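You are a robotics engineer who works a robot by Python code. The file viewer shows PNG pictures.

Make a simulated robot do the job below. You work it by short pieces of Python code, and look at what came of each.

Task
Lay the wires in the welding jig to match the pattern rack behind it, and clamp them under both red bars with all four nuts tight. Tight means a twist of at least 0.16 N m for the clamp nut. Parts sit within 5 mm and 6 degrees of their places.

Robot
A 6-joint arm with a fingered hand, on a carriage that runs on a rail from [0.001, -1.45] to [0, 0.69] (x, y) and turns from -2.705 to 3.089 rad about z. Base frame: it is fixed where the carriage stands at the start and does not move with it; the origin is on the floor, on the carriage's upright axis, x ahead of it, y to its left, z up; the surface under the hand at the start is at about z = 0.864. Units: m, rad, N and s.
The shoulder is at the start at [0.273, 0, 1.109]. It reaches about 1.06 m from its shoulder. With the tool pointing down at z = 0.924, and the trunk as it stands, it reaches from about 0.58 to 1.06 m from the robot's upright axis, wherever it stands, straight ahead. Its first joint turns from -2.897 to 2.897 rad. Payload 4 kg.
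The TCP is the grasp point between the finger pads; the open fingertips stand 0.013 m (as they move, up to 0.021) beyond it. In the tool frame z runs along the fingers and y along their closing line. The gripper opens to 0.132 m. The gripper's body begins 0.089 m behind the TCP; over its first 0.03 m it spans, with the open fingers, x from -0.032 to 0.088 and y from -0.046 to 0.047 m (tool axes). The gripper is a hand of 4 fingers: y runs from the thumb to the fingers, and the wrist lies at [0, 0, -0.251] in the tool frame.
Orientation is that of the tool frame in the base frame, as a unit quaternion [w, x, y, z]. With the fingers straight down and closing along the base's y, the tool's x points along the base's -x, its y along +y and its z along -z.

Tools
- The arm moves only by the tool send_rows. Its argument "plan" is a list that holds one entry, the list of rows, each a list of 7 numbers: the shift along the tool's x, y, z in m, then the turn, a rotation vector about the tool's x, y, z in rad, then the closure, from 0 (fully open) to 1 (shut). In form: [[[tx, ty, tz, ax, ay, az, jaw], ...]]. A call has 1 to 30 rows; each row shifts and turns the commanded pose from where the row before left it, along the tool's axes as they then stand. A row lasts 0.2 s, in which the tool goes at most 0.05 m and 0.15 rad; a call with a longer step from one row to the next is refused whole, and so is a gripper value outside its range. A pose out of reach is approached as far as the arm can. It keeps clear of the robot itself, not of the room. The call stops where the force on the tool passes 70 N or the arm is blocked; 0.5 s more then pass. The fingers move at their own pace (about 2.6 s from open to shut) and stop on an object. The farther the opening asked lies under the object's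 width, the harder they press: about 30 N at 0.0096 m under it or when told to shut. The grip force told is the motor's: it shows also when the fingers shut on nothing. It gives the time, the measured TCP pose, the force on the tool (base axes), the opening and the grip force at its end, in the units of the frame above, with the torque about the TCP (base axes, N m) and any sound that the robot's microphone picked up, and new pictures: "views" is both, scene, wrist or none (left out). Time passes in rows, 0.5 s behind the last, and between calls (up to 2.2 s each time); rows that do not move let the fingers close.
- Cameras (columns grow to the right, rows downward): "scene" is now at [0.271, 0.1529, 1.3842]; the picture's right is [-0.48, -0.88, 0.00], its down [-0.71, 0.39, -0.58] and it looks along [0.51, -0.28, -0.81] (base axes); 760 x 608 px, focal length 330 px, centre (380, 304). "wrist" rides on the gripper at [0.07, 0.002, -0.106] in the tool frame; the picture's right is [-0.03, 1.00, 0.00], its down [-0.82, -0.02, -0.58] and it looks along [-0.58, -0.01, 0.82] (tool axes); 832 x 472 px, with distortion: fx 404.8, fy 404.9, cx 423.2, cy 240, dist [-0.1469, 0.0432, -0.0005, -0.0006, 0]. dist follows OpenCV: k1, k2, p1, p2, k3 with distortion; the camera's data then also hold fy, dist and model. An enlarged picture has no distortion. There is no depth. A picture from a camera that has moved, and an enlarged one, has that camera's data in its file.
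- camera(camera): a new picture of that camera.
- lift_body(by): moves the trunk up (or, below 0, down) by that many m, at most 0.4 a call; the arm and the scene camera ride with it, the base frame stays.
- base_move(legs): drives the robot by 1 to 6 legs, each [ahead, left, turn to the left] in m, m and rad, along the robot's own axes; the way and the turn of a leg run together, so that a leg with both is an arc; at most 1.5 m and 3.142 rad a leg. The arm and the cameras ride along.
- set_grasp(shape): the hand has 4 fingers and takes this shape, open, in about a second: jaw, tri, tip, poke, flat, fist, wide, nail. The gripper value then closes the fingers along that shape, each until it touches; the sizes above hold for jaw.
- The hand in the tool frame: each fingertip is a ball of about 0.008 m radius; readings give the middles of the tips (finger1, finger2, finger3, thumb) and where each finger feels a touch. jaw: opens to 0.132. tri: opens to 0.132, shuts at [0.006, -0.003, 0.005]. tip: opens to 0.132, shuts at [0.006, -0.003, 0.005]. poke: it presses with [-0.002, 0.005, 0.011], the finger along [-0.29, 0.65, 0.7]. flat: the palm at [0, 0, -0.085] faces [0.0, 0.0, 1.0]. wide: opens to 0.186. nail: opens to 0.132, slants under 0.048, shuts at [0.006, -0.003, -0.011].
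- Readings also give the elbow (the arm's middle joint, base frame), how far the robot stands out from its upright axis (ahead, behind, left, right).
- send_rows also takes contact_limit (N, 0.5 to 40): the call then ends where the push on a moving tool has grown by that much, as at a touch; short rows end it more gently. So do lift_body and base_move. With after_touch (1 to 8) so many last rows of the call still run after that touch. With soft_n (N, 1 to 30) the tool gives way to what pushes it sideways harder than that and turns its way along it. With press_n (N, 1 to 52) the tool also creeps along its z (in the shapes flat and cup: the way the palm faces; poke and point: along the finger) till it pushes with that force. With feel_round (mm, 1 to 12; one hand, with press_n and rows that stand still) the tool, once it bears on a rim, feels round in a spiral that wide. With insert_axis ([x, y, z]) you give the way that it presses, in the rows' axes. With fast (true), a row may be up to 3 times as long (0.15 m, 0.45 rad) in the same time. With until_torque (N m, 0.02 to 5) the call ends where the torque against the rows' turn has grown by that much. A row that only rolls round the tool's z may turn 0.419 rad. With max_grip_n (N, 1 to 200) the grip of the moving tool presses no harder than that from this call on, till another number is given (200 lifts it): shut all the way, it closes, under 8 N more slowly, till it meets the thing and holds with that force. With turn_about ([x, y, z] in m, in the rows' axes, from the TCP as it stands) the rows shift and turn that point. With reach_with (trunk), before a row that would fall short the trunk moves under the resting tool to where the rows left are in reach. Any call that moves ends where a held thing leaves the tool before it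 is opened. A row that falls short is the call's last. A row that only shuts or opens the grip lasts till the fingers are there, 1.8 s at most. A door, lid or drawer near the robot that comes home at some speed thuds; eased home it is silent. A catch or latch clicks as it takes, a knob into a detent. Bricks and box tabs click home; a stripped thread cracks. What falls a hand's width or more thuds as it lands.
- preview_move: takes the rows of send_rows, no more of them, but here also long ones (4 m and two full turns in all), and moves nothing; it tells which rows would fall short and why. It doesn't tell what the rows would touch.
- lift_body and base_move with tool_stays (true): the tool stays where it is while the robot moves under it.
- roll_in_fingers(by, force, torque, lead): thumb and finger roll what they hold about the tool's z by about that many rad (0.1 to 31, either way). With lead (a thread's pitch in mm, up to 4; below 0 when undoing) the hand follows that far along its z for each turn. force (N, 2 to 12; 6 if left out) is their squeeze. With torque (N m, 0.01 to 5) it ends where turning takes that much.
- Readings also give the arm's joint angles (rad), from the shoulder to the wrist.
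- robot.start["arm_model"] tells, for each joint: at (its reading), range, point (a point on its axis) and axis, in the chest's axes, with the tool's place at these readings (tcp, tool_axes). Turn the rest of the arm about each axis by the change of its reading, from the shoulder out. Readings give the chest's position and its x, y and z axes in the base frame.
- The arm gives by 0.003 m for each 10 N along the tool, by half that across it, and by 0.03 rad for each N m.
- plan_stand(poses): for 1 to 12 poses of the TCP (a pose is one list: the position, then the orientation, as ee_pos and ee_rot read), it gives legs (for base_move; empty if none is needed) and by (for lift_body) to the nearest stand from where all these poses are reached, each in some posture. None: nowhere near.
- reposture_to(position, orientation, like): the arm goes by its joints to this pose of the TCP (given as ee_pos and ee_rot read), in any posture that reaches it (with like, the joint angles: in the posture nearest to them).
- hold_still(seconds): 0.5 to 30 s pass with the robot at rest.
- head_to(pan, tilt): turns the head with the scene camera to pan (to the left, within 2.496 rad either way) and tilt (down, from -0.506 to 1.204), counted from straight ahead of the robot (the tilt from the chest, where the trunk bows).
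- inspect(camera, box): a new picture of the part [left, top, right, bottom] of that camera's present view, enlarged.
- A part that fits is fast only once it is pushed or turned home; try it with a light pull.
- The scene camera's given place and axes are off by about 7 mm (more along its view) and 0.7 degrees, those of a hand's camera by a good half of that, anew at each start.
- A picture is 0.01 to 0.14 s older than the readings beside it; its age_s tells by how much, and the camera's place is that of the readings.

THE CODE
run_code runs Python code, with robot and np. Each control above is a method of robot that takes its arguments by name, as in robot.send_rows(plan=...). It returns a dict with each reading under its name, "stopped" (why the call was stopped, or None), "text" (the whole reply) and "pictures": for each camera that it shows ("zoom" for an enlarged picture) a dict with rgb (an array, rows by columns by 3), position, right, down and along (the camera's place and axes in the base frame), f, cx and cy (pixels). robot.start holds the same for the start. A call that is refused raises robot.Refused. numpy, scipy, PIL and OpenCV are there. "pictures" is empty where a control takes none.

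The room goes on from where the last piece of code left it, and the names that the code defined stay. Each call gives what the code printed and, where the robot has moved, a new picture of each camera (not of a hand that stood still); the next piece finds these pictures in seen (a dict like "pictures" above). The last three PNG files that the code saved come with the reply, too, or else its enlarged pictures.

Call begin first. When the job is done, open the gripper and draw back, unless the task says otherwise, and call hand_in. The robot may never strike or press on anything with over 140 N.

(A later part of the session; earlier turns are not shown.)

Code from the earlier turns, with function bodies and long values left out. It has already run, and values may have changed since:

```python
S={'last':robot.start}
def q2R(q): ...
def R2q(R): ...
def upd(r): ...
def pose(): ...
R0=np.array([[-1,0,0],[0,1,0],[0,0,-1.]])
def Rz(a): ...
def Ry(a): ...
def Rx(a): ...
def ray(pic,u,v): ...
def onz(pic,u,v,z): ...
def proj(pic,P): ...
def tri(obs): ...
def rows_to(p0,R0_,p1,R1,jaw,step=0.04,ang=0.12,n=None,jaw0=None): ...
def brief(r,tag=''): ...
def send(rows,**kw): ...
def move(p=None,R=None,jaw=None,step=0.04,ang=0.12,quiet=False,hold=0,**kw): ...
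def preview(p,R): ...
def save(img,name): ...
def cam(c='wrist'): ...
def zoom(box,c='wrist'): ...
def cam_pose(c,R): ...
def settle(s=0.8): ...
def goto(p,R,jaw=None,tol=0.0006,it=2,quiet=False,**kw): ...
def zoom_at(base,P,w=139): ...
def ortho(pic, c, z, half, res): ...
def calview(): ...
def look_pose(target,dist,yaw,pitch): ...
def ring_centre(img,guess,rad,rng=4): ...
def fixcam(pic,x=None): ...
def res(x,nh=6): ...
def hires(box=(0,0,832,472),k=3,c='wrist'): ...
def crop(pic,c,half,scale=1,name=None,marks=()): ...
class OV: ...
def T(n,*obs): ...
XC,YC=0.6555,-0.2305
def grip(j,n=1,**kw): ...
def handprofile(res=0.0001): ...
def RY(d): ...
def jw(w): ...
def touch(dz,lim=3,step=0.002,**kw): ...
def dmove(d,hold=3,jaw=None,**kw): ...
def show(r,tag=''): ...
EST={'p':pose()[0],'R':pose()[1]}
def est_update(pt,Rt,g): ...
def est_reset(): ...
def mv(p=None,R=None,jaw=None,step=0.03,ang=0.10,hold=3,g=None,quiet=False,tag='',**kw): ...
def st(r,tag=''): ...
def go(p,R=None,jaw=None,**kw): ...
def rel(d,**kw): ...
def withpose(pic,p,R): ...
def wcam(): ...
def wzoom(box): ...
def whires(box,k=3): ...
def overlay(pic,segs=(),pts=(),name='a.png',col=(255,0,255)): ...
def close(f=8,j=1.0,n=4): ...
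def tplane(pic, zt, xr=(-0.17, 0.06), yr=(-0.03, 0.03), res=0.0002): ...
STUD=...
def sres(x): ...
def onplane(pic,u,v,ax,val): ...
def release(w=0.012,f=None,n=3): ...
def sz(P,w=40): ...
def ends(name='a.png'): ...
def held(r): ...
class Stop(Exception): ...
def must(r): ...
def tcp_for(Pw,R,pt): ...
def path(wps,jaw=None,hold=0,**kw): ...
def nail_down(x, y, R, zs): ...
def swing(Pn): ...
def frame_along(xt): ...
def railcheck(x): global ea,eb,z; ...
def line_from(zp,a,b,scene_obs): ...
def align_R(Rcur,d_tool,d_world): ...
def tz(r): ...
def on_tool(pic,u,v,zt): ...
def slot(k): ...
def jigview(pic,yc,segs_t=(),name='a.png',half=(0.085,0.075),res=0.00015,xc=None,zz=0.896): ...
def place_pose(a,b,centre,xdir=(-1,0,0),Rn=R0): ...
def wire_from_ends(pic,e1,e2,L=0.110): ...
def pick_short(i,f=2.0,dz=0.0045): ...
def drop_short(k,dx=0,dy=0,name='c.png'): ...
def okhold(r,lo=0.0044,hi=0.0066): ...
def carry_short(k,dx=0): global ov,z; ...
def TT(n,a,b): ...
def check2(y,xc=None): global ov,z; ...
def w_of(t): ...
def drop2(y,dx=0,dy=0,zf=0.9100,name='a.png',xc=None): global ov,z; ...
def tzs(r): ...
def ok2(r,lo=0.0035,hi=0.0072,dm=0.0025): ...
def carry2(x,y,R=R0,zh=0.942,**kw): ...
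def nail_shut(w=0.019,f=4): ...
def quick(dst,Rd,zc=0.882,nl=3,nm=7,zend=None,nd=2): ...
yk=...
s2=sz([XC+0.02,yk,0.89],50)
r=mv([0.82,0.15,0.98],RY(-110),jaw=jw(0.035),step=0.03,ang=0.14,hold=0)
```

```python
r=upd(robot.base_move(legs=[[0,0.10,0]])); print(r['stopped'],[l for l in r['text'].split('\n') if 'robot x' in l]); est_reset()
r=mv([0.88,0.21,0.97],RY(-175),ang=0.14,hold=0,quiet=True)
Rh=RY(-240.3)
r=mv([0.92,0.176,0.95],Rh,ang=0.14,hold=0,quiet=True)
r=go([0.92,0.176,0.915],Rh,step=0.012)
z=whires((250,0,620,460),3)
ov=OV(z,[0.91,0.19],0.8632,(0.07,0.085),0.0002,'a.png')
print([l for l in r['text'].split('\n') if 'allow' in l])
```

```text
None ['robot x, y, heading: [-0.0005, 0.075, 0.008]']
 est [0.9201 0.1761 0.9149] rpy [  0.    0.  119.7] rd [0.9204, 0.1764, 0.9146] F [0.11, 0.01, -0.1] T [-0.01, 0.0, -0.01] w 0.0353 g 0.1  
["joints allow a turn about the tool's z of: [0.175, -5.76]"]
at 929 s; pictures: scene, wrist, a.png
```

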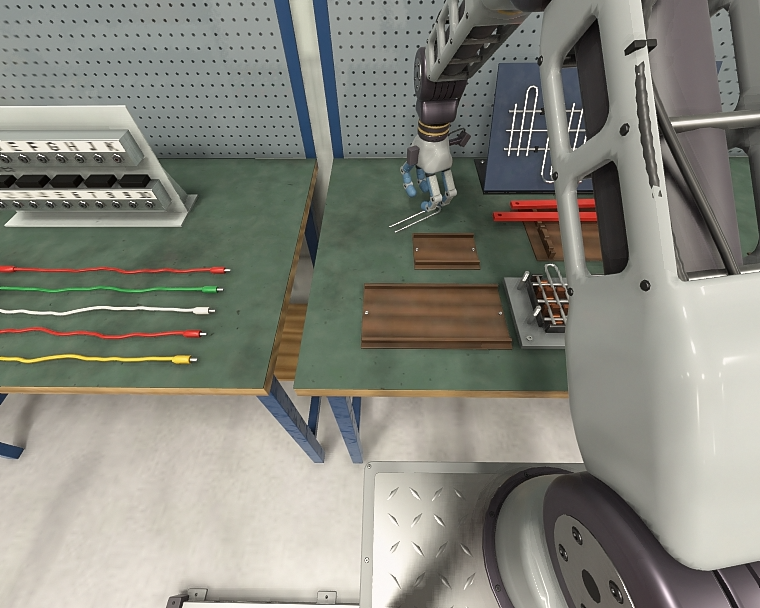

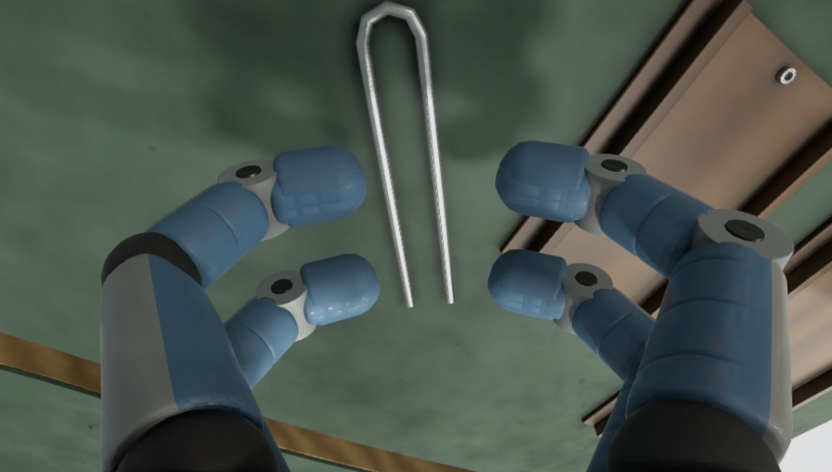

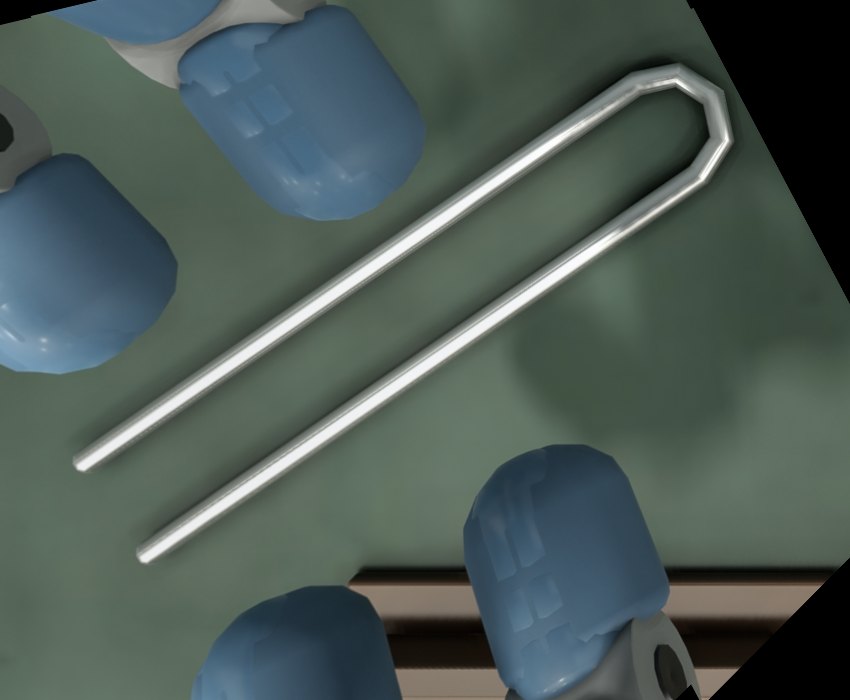

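```python
E=(ov.P(80,463)+ov.P(143,554))/2; U=(ov.P(632,84)+ov.P(697,175))/2
u=U-E; u[2]=0; u/=np.linalg.norm(u); print(E,u)
G=E+0.086*u
Rh=frame_along(u*np.cos(0.015)+np.array([0,0,-np.sin(0.015)]))
r=go([G[0],G[1],0.885],Rh,step=0.012)
r=nail_down(G[0],G[1],Rh,0.8607); print(r['fingertips'])
z=whires((300,0,560,472),2); save(z['rgb'],'a.png')
```

```text
[0.8783 0.2527 0.8632] [ 0.5653 -0.8249  0.    ]
 est [0.9267 0.1818 0.8849] rpy [ -0.   -0.8 124.5] rd [0.9261, 0.182, 0.8847] F [-0.04, 0.01, -0.54] T [0.01, -0.02, 0.0] w 0.0353 g 0.1  
 est [0.9269 0.1824 0.8576] rpy [ -0.2  -0.6 124.7] rd [0.9269, 0.1824, 0.8576] F [-0.1, 0.2, 0.9] T [0.01, 0.0, 0.01] w 0.0352 g 0.0 {'touch': [[0.0226, 0.0213, -0.0035], None, None, None]} stopped in row 11: the force on the tool changed by as much as was asked; the commanded pose now lies on the row's line, as far along as the tool got
press est [0.9268 0.1819 0.8564] rpy [  0.   -0.9 124.4] rd [0.9267, 0.1821, 0.8564] F [0.11, -0.12, 2.63] T [-0.05, 0.03, -0.01] w 0.0352 g 0.1 {'touch': [[0.0222, 0.0208, -0.0028], [-0.0154, 0.0211, -0.0038], [-0.014, -0.0211, -0.0022], [0.0192, -0.0251, -0.0029]]} 
[[0.0189, 0.0254, -0.0116], [-0.018, 0.0248, -0.0109], [-0.0179, -0.0253, -0.0112], [0.0182, -0.0248, -0.0109]]
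at 936 s; pictures: scene, wrist, a.png
```

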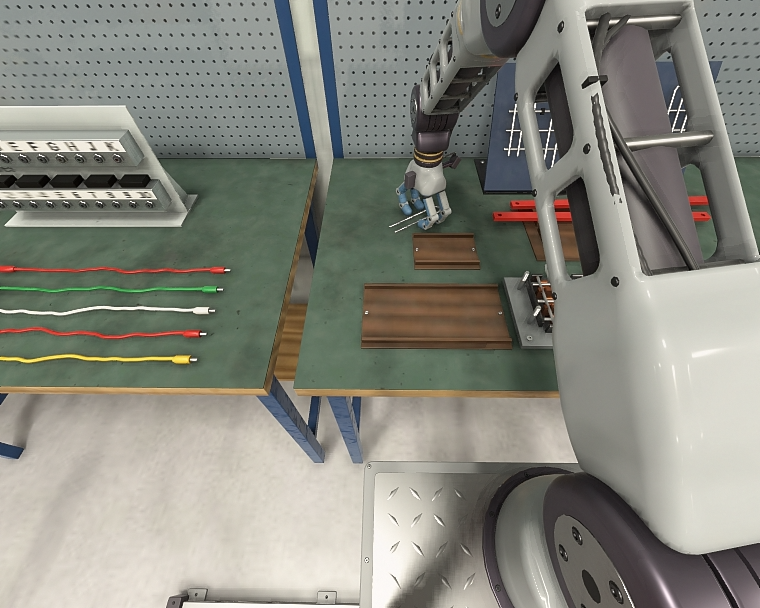

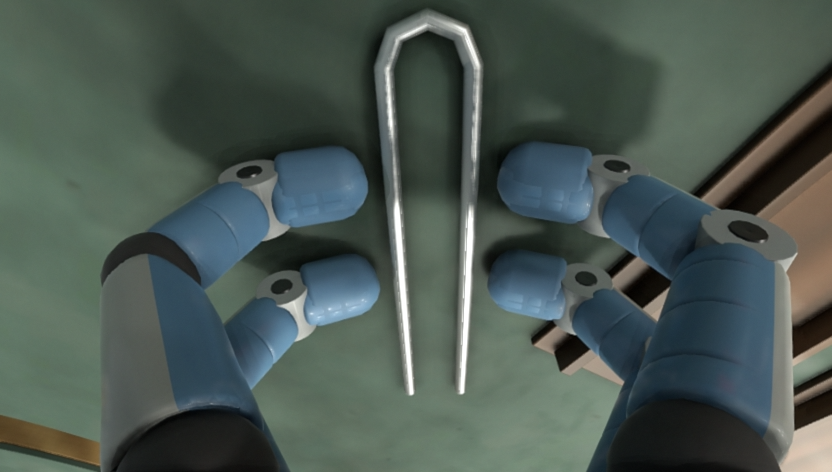

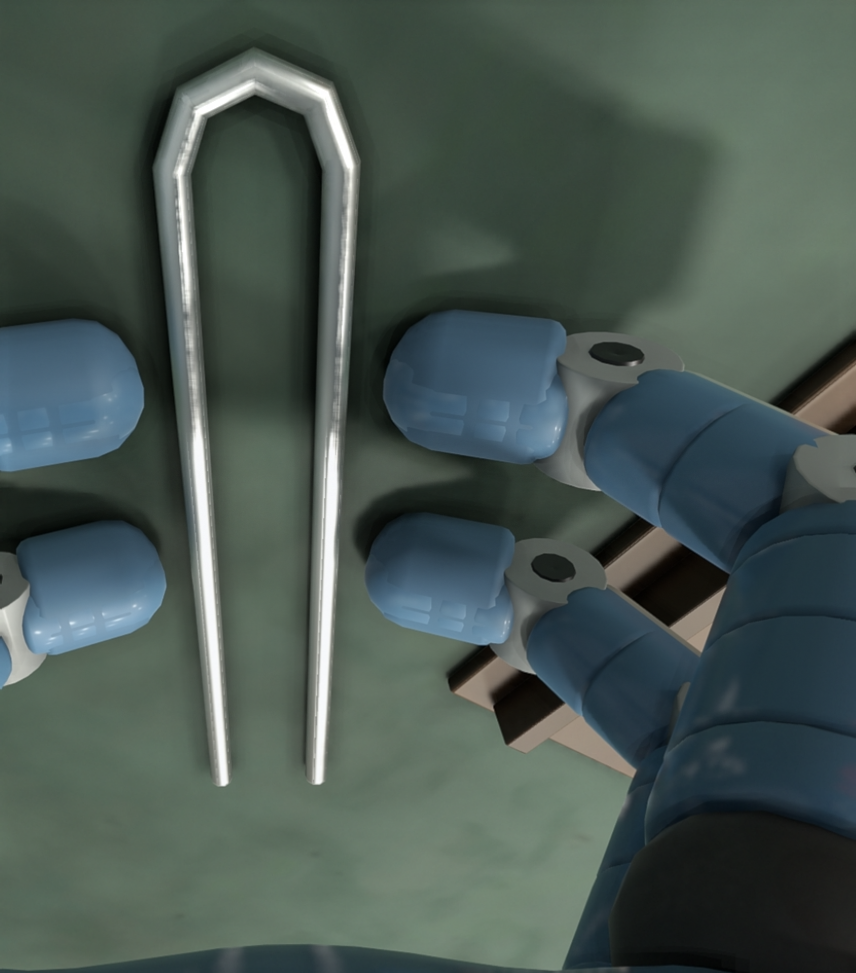

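```python
r=nail_shut(0.019,4); print(r['fingertips'])
if held(r):
    EST['p'][2]=pose()[0][2]
    r=quick([0.841,0.15],RY(-180),zc=0.880,nl=3,nm=5,zend=0.874,nd=1)
    t=tzs(r)
    if r['stopped'] and t[1] is not None and t[2] is not None:
        r=quick([0.841,0.15],RY(-180),zc=0.879,nl=1,nm=5,zend=0.875,nd=1)
    if not r['stopped']: release(0.037)
z=whires((300,0,560,472),2); save(z['rgb'],'a.png')
s2=sz([0.86,0.17,0.87],70); save(s2['rgb'],'c.png')
```

```text
shut est [0.9268 0.1819 0.8564] rpy [  0.   -0.9 124.4] rd [0.9267, 0.1817, 0.8576] F [-0.39, -0.08, 2.69] T [-0.01, -0.02, -0.02] w 0.0233 g 3.9 {'touch': [[0.0179, 0.0121, -0.0086], [-0.019, 0.0131, -0.007], [-0.0184, -0.0127, -0.0071], [0.0187, -0.0141, -0.0074]]} 
[[0.0182, 0.0181, -0.0119], [-0.0186, 0.0173, -0.0123], [-0.0184, -0.0192, -0.0107], [0.0196, -0.0205, -0.0127]]
path est [0.841  0.15   0.8738] rpy [ -0.  -0. 180.] rd [0.8408, 0.15, 0.8729] F [-1.4, 0.2, -0.8] T [0.0, 0.03, 0.02] w 0.0226 g 3.7 {'touch': [[0.0155, 0.012, -0.0056], [-0.0217, 0.0131, -0.006], [-0.0169, -0.0147, -0.0047], [0.0223, -0.0144, -0.0054]]} 
open est [0.841  0.15   0.8738] rpy [ -0.  -0. 180.] rd [0.8408, 0.1501, 0.8732] F [0.02, -0.06, -0.15] T [0.04, -0.02, -0.01] w 0.0363 g 0.1
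at 942 s; pictures: scene, wrist, a.png, c.png
```

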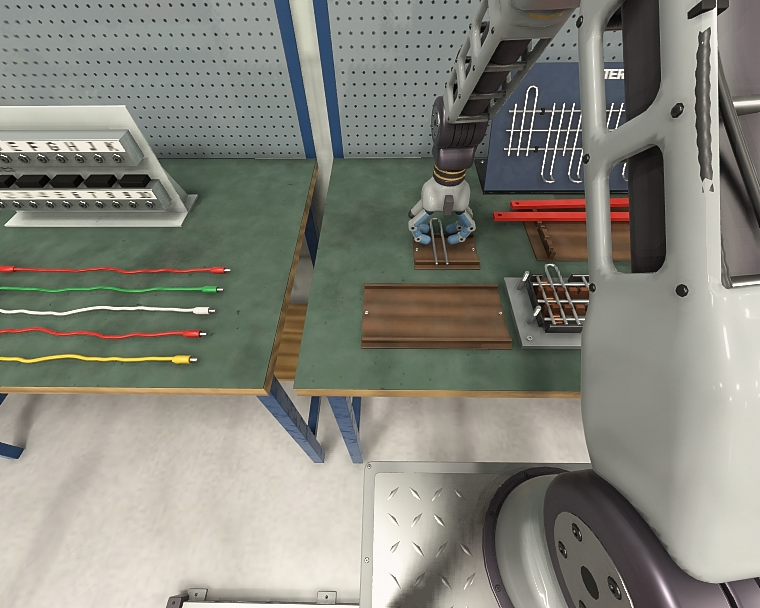

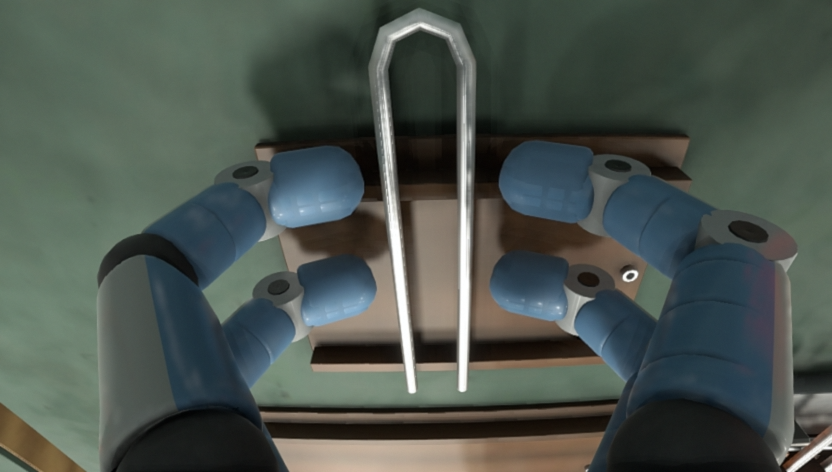

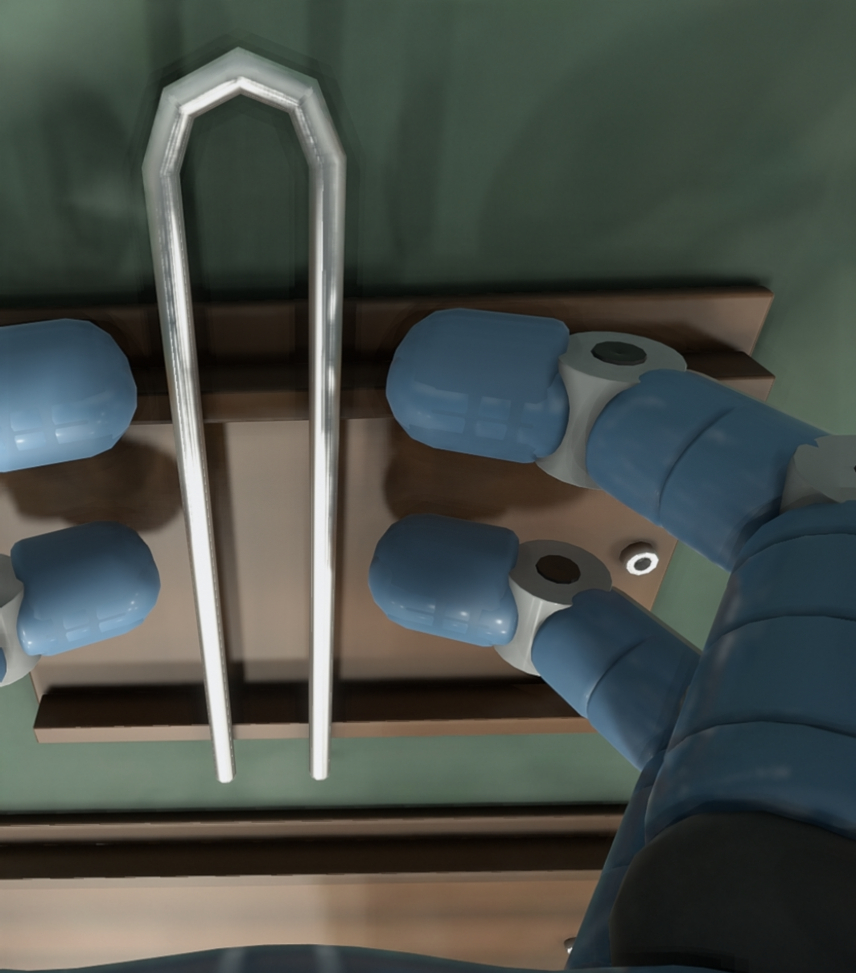

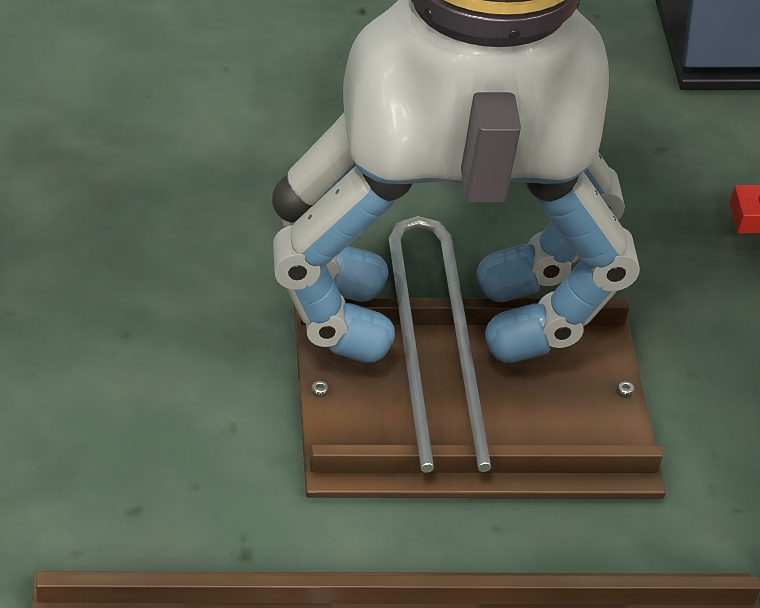

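```python
r=mv([0.835,0.15,0.93],RY(-180),step=0.012,hold=0,quiet=True)
r=mv([0.80,0.20,0.99],RY(-90),ang=0.14,hold=0,quiet=True)
r=mv([0.78,0.25,1.0],R0,ang=0.14,quiet=True)
upd(robot.set_grasp(shape='jaw')); S['jaw']=0
r=upd(robot.base_move(legs=[[0,-0.225,0]])); print(r['stopped'],[l for l in r['text'].split('\n') if 'robot x' in l]); est_reset()
r=mv([0.818,0.15,0.95],R0,jaw=jw(0.045),hold=4,quiet=True)
r=go([0.815,0.15,0.915],R0,step=0.012)
z=whires((130,0,730,460),3)
ov=OV(z,[0.83,0.15],0.8765,(0.085,0.05),0.0002,'a.png')
```

```text
None ['robot x, y, heading: [0.0004, -0.1476, 0.006]']
 est [0.8152 0.15   0.9151] rpy [ 0.1 -0.   0.1] rd [0.816, 0.15, 0.9153] F [0.19, -0.2, 0.16] T [-0.01, 0.03, -0.03] w 0.0439 g 0.1
at 957 s; pictures: scene, wrist, a.png
```

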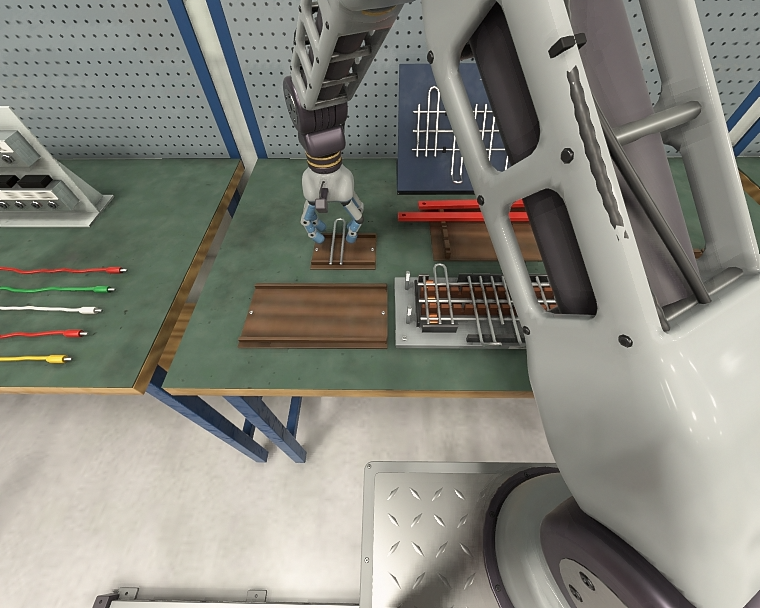

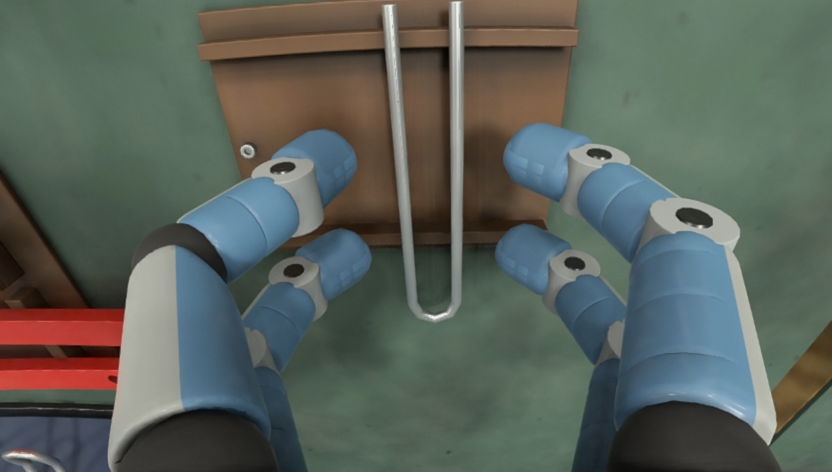

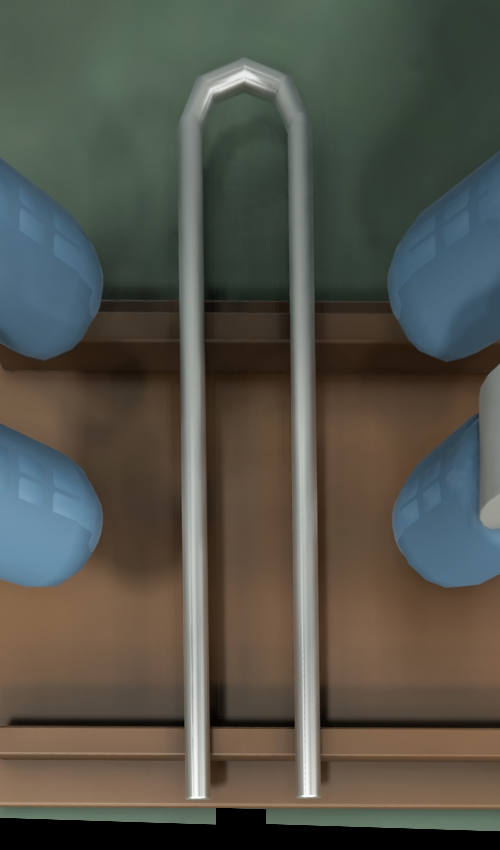

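```python
Rh=RY(0.6)
r=mv([0.817,0.1502,0.895],Rh,jaw=jw(0.040),step=0.008,quiet=True)
r=go([0.817,0.1502,0.8826],Rh,step=0.004)
r=close(3,j=jw(0.022),n=6); print(tzs(r))
if okhold(r,0.0046,0.0062):
    yk=slot(16.5)
    carry2(XC-0.0545+0.0615,yk+0.0005,zh=0.95)
    check2(yk,xc=XC+0.005)
```

```text
est [0.8175 0.1502 0.883 ] rpy [ 0.1 -0.   0.7] rd [0.819, 0.15, 0.884] F [0.12, 0.18, -0.23] T [0.02, 0.01, -0.02] w 0.0395 g 0.1  
close est [0.8175 0.1502 0.883 ] rpy [ 0.1 -0.   0.7] rd [0.819, 0.1501, 0.8841] F [0.09, -0.2, 0.08] T [0.0, -0.05, -0.01] w 0.0235 g 2.6 {'touch': [[0.0186, 0.0143, 0.0071], [-0.0181, 0.015, 0.0068], [-0.0191, -0.0127, 0.0075], [0.0178, -0.0131, 0.0067]]} 
[[0.0171, 0.0209, 0.0049], [-0.018, 0.0196, 0.0045], [-0.0176, -0.0204, 0.0048], [0.0189, -0.019, 0.0051]]
[0.0071, 0.0068, 0.0075, 0.0067]
at 962 s; pictures: scene, wrist
```

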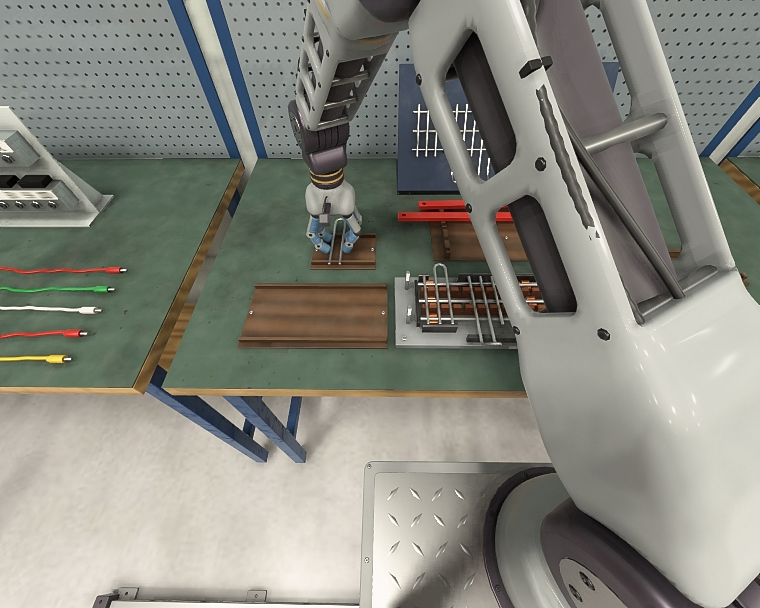

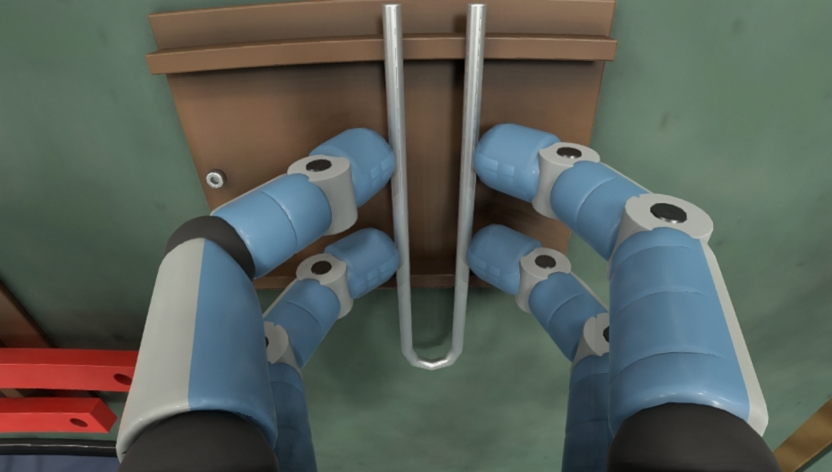

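```python
release(0.034)
r=mv([0.817,0.1502,0.8810],Rh,step=0.004,g=0)
r=close(3,j=jw(0.022),n=6); print(tzs(r))
if okhold(r,0.0046,0.0062):
    yk=slot(16.5)
    carry2(XC-0.0545+0.0615,yk+0.0005,zh=0.95)
    check2(yk,xc=XC+0.005)
```

```text
open est [0.8175 0.1502 0.883 ] rpy [ 0.1 -0.   0.7] rd [0.819, 0.1501, 0.8839] F [0.04, 0.02, 0.25] T [0.0, -0.02, -0.02] w 0.0341 g 0.1  
 est [0.817  0.1502 0.881 ] rpy [0.  0.  0.6] rd [0.8172, 0.1503, 0.8806] F [-0.07, -0.11, 0.0] T [0.04, 0.0, 0.01] w 0.0341 g 0.1  
close est [0.817  0.1502 0.881 ] rpy [0.  0.  0.6] rd [0.8172, 0.1503, 0.8805] F [-0.01, 0.01, 0.12] T [0.03, 0.01, 0.02] w 0.0259 g 3.0 {'touch': [[0.0189, 0.0136, 0.004], [-0.0181, 0.0129, 0.0046], [-0.0183, -0.0141, 0.0037], [0.0181, -0.013, 0.0036]]} 
[[0.0175, 0.0206, 0.0048], [-0.0179, 0.0191, 0.0049], [-0.0186, -0.0201, 0.0054], [0.0192, -0.0204, 0.0045]]
[0.004, 0.0046, 0.0037, 0.0036]
at 967 s; pictures: scene, wrist
```

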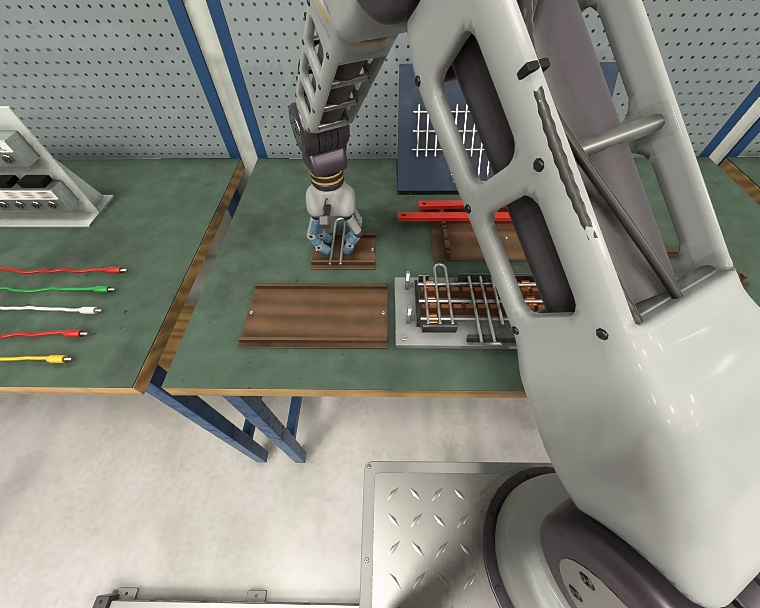

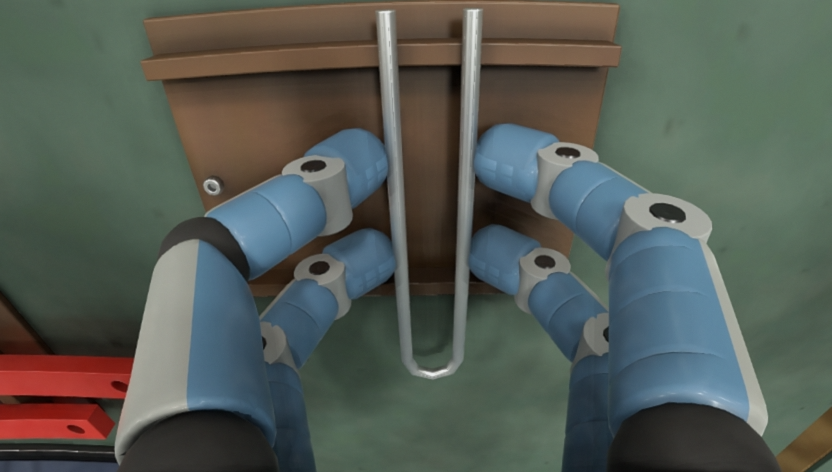

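```python
zz=0.8824
for i in range(4):
    release(0.034)
    r=mv([0.817,0.1502,zz],Rh,step=0.004,g=0,quiet=True)
    r=close(3,j=jw(0.022),n=6); print(tzs(r))
    if okhold(r,0.0046,0.0060): break
    zz+=0.7*(0.0053-tz(r)[0])
if okhold(r,0.0046,0.0060):
    yk=slot(16.5)
    carry2(XC-0.0545+0.0615,yk+0.0005,zh=0.95)
    check2(yk,xc=XC+0.005)
```

```text
open est [0.817  0.1502 0.881 ] rpy [0.  0.  0.6] rd [0.8172, 0.1503, 0.8806] F [0.16, 0.11, 0.04] T [-0.01, 0.0, 0.0] w 0.0336 g 0.1  
close est [0.817  0.1502 0.8824] rpy [0.  0.  0.6] rd [0.8168, 0.1507, 0.8818] F [0.04, -0.12, -0.03] T [0.0, -0.01, 0.04] w 0.0253 g 2.7 {'touch': [[0.0181, 0.0134, 0.0052], [-0.0176, 0.0139, 0.0054], [-0.0181, -0.0143, 0.0045], [0.0191, -0.0139, 0.0048]]} 
[[0.0179, 0.0199, 0.0039], [-0.0186, 0.0206, 0.0051], [-0.018, -0.0201, 0.0047], [0.0188, -0.0197, 0.0047]]
[0.0052, 0.0054, 0.0045, 0.0048]
[0.004, 0.005, 0.0053, 0.0048] 0.026
[0.0052, 0.005, 0.0052, 0.005] 0.0254
 est [ 0.6626 -0.3952  0.9142] rpy [ 0.1  0.  -0.1] rd [0.663, -0.3959, 0.915] F [0.01, 0.03, -0.39] T [0.0, -0.02, 0.0] w 0.0254 g 2.7 {'touch': [[0.0183, 0.0131, 0.0048], [-0.0179, 0.0126, 0.0044], [-0.0181, -0.0136, 0.0044], [0.019, -0.0135, 0.005]]} 
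[0.0048, 0.0044, 0.0044, 0.005] 0.0254
at 983 s; pictures: scene, wrist, a.png
```

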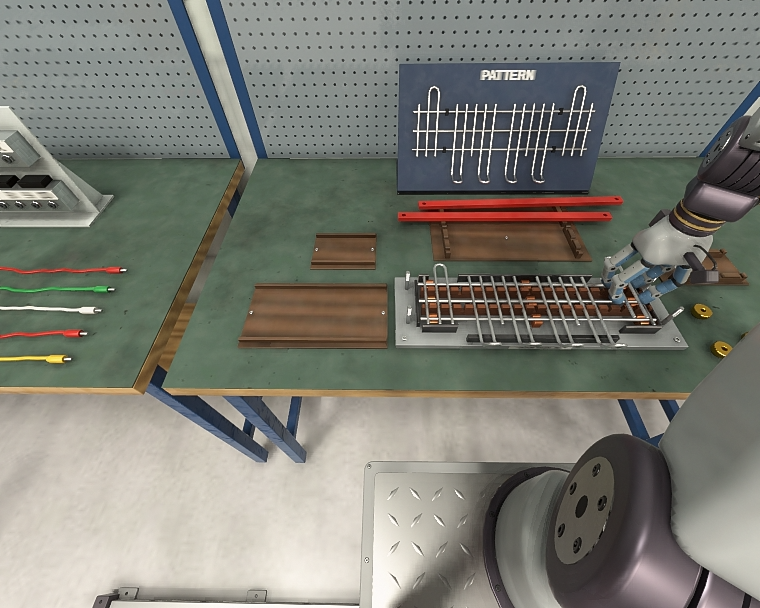

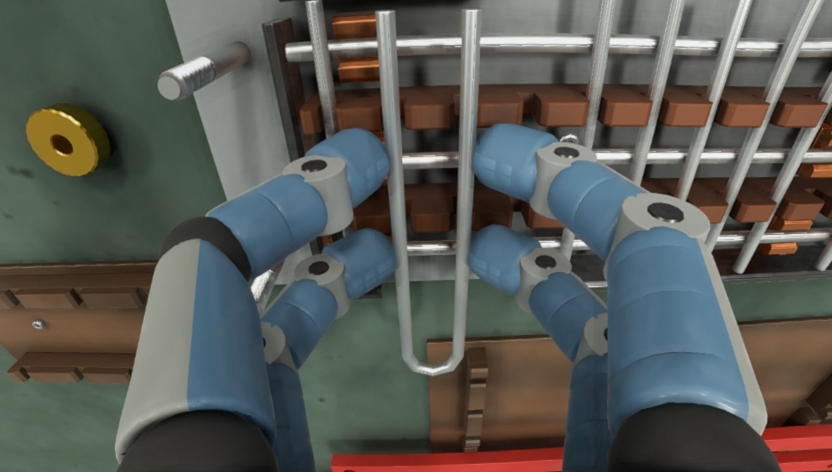

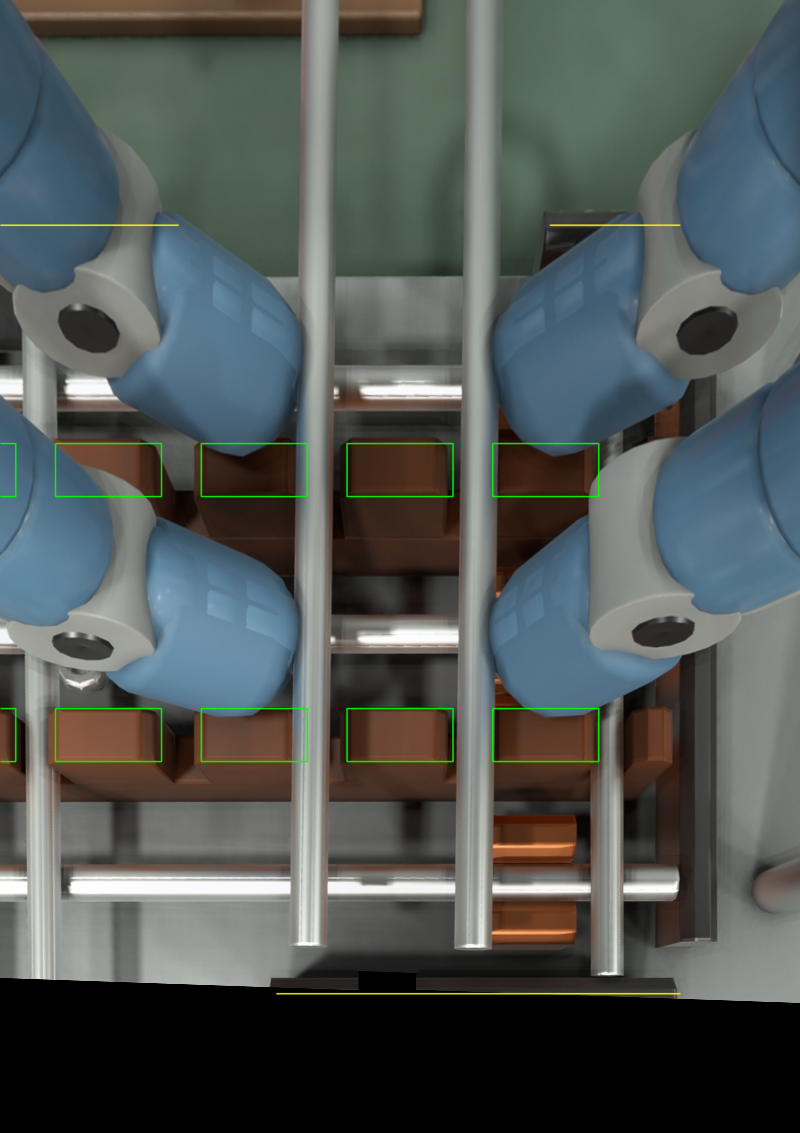

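```python
r=mv(EST['p']+[-0.0018,0.0,-0.0015],Rz(np.radians(0.8))@EST['R'],step=0.002,g=0,hold=2); ok2(r)
check2(yk,xc=XC+0.005)
```

```text
est [ 0.6608 -0.3952  0.9128] rpy [0.1 0.  0.7] rd [0.6608, -0.395, 0.9131] F [0.14, 0.7, -0.59] T [0.01, 0.0, 0.02] w 0.026 g 3.4 {'touch': [[0.0179, 0.0135, 0.0043], [-0.0187, 0.0134, 0.0047], [-0.0182, -0.0139, 0.0048], [0.019, -0.0136, 0.0056]]} 
[0.0043, 0.0047, 0.0048, 0.0056] 0.026
at 984 s; pictures: scene, wrist, a.png
```

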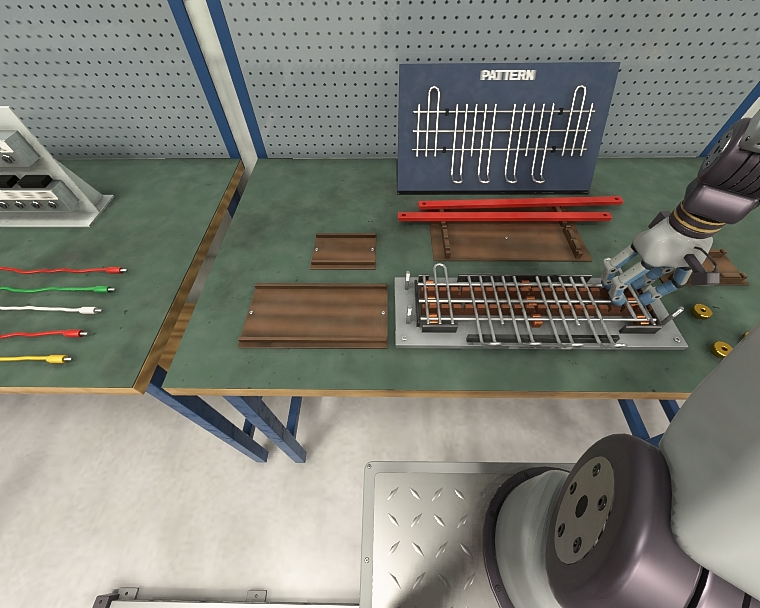

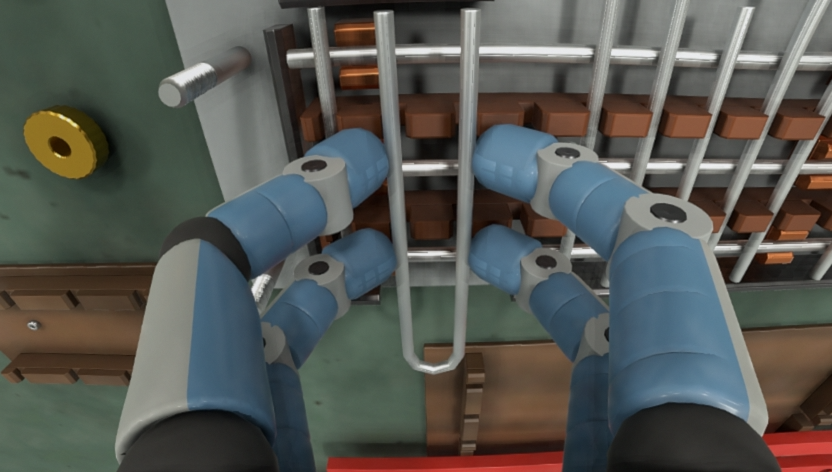

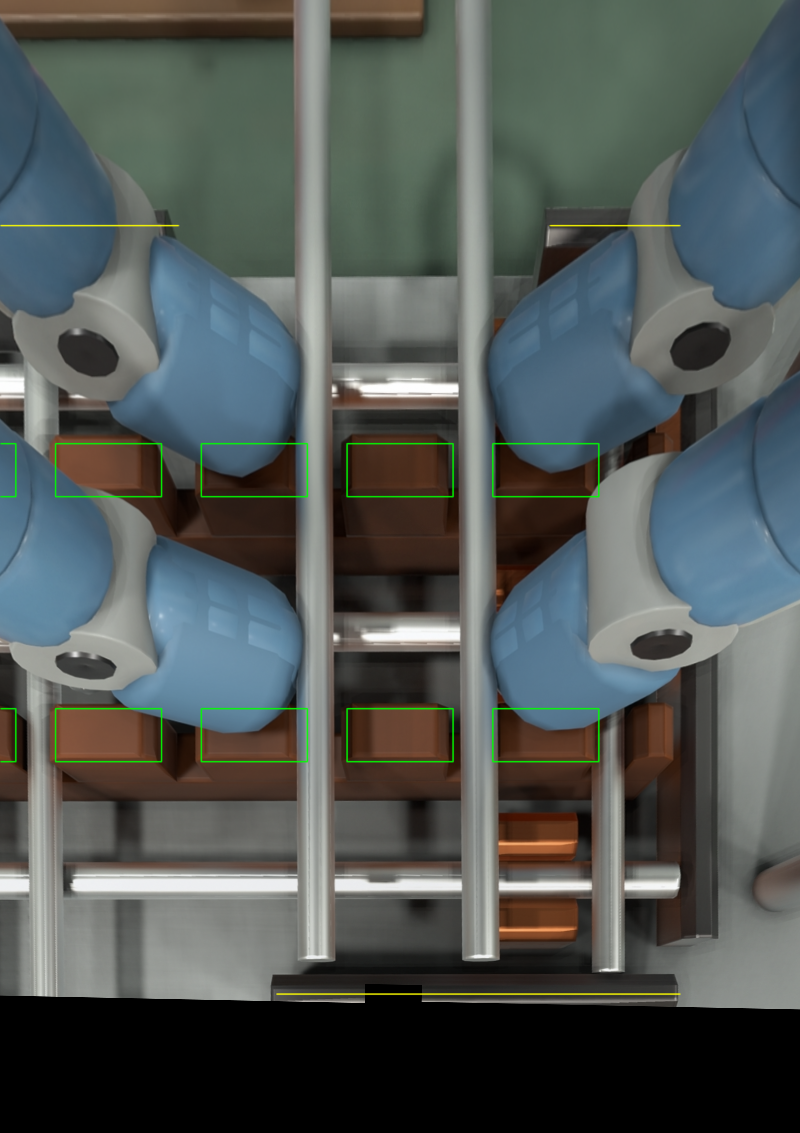

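```python
drop2(yk,dx=0.0,dy=0.0,zf=0.9115,xc=XC+0.02)
r=mv([0.75,-0.55,1.02],R0,step=0.04)
s2=sz([XC,YC+0.11,0.89],95); save(s2['rgb'],'b.png')
s2=sz([XC,YC-0.11,0.89],95); save(s2['rgb'],'c.png')
```

```text
est [ 0.6608 -0.3952  0.9115] rpy [0.1 0.  0.7] rd [0.6616, -0.3953, 0.9113] F [0.54, -0.08, -0.39] T [-0.02, 0.01, -0.02] w 0.026 g 2.3 {'touch': [[0.0182, 0.013, 0.0042], [-0.0177, 0.0126, 0.0048], [-0.0183, -0.0137, 0.005], [0.0185, -0.0143, 0.0044]]} 
open est [ 0.6608 -0.3952  0.9115] rpy [0.1 0.  0.7] rd [0.6616, -0.3953, 0.9115] F [-0.12, 0.07, -0.11] T [-0.01, 0.0, -0.01] w 0.0333 g 0.0  
 est [ 0.7506 -0.5495  1.0192] rpy [0.  0.1 0.1] rd [0.751, -0.5492, 1.0187] F [0.52, -0.09, 0.51] T [-0.03, -0.02, 0.01] w 0.0691 g 0.0
at 992 s; pictures: scene, wrist, a.png, b.png, c.png
```

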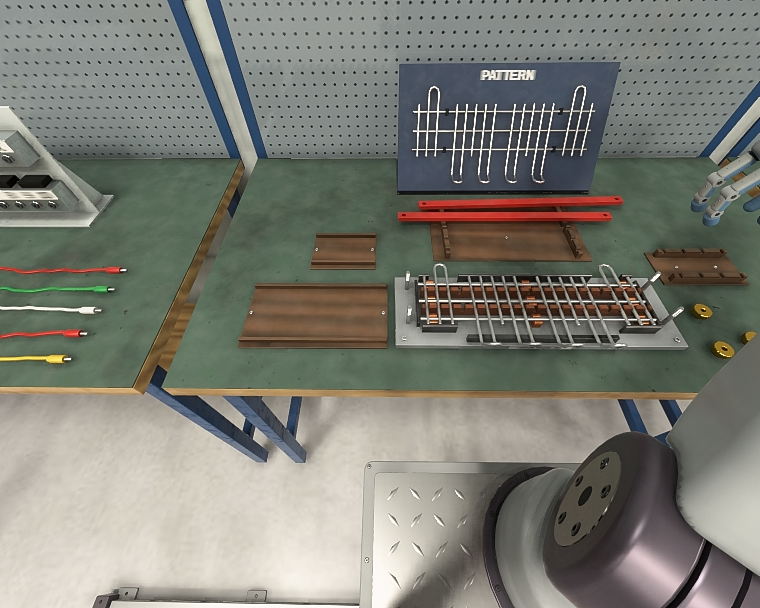

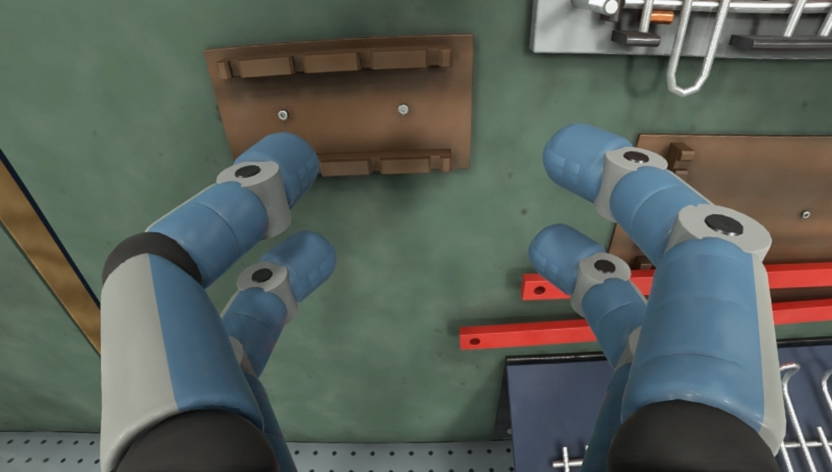

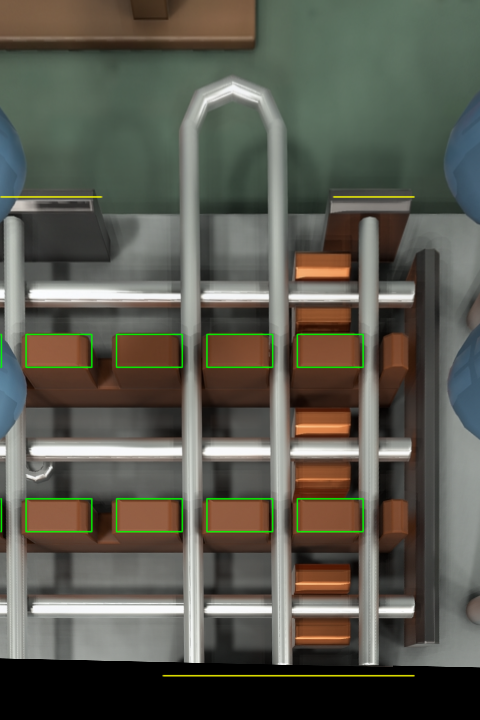

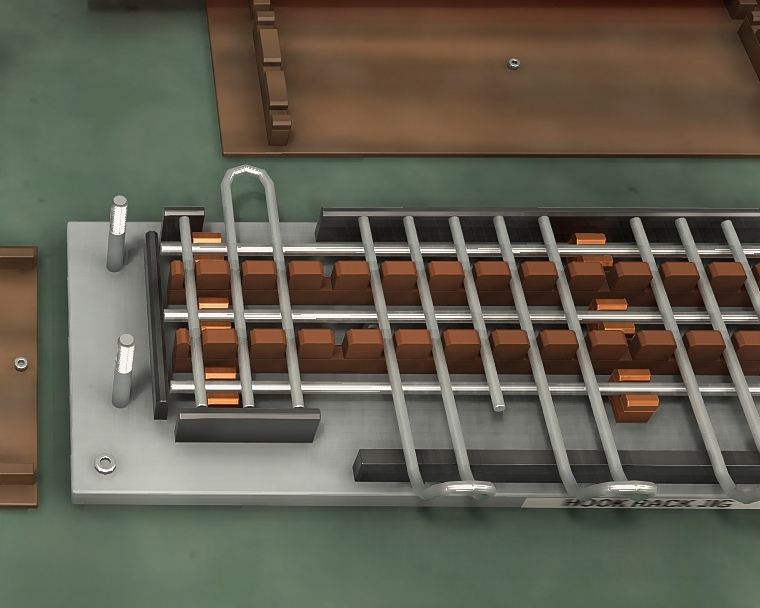

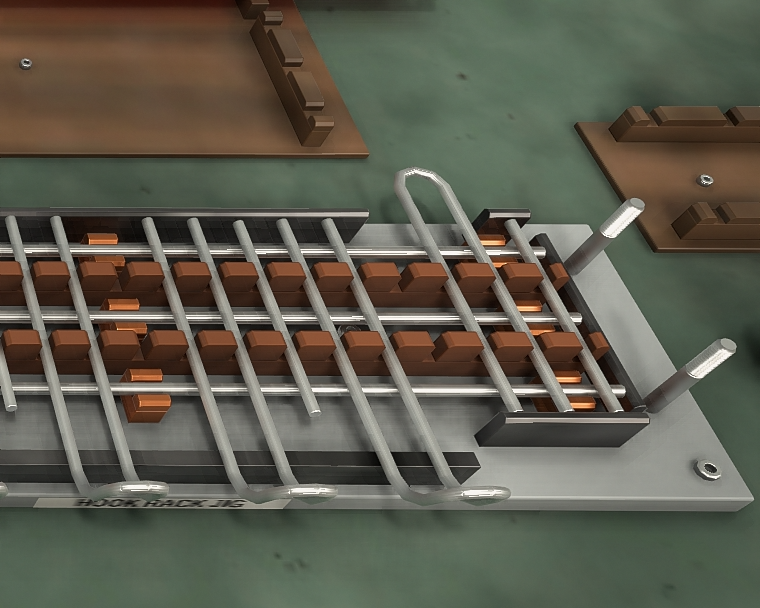

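```python
r=mv([0.76,-0.15,1.03],RY(-90),step=0.04,ang=0.12)
r=upd(robot.base_move(legs=[[0,-0.0964,0]])); print(r['stopped'],[l for l in r['text'].split('\n') if 'robot x' in l]); est_reset()
r=robot.head_to(pan=-0.35,tilt=0.9); upd(r)
r=go([0.902,-0.23,0.95],RY(-90),jaw=jw(0.10),step=0.03)
z=whires((130,0,730,460),3); zb=z
ov=OV(z,[0.925,-0.26],0.886,(0.07,0.12),0.00025,'a.png')
save(np.hstack([sz([0.92,-0.02,0.885],40)['rgb'],sz([0.92,-0.48,0.885],40)['rgb']]),'b.png')
print(STUD)
```

```text
est [ 0.7593 -0.1491  1.0307] rpy [ -0.1   0.1 -90. ] rd [0.7588, -0.1485, 1.0311] F [0.03, 0.6, 0.56] T [0.0, -0.03, 0.02] w 0.0691 g 0.0  
None ['robot x, y, heading: [0.0045, -0.2445, 0.012]']
 est [ 0.9022 -0.2299  0.9498] rpy [ -0.   0. -90.] rd [0.9027, -0.2296, 0.9493] F [0.05, -0.23, -0.04] T [-0.01, 0.02, -0.03] w 0.099 g 0.0  
{'BL': array([0.6955, 0.0015, 0.921 ]), 'FL': array([0.6155, 0.0015, 0.921 ]), 'BR': array([ 0.6955, -0.4625,  0.921 ]), 'FR': array([ 0.6155, -0.4625,  0.921 ])}
at 1000 s; pictures: scene, wrist, a.png, b.png
```

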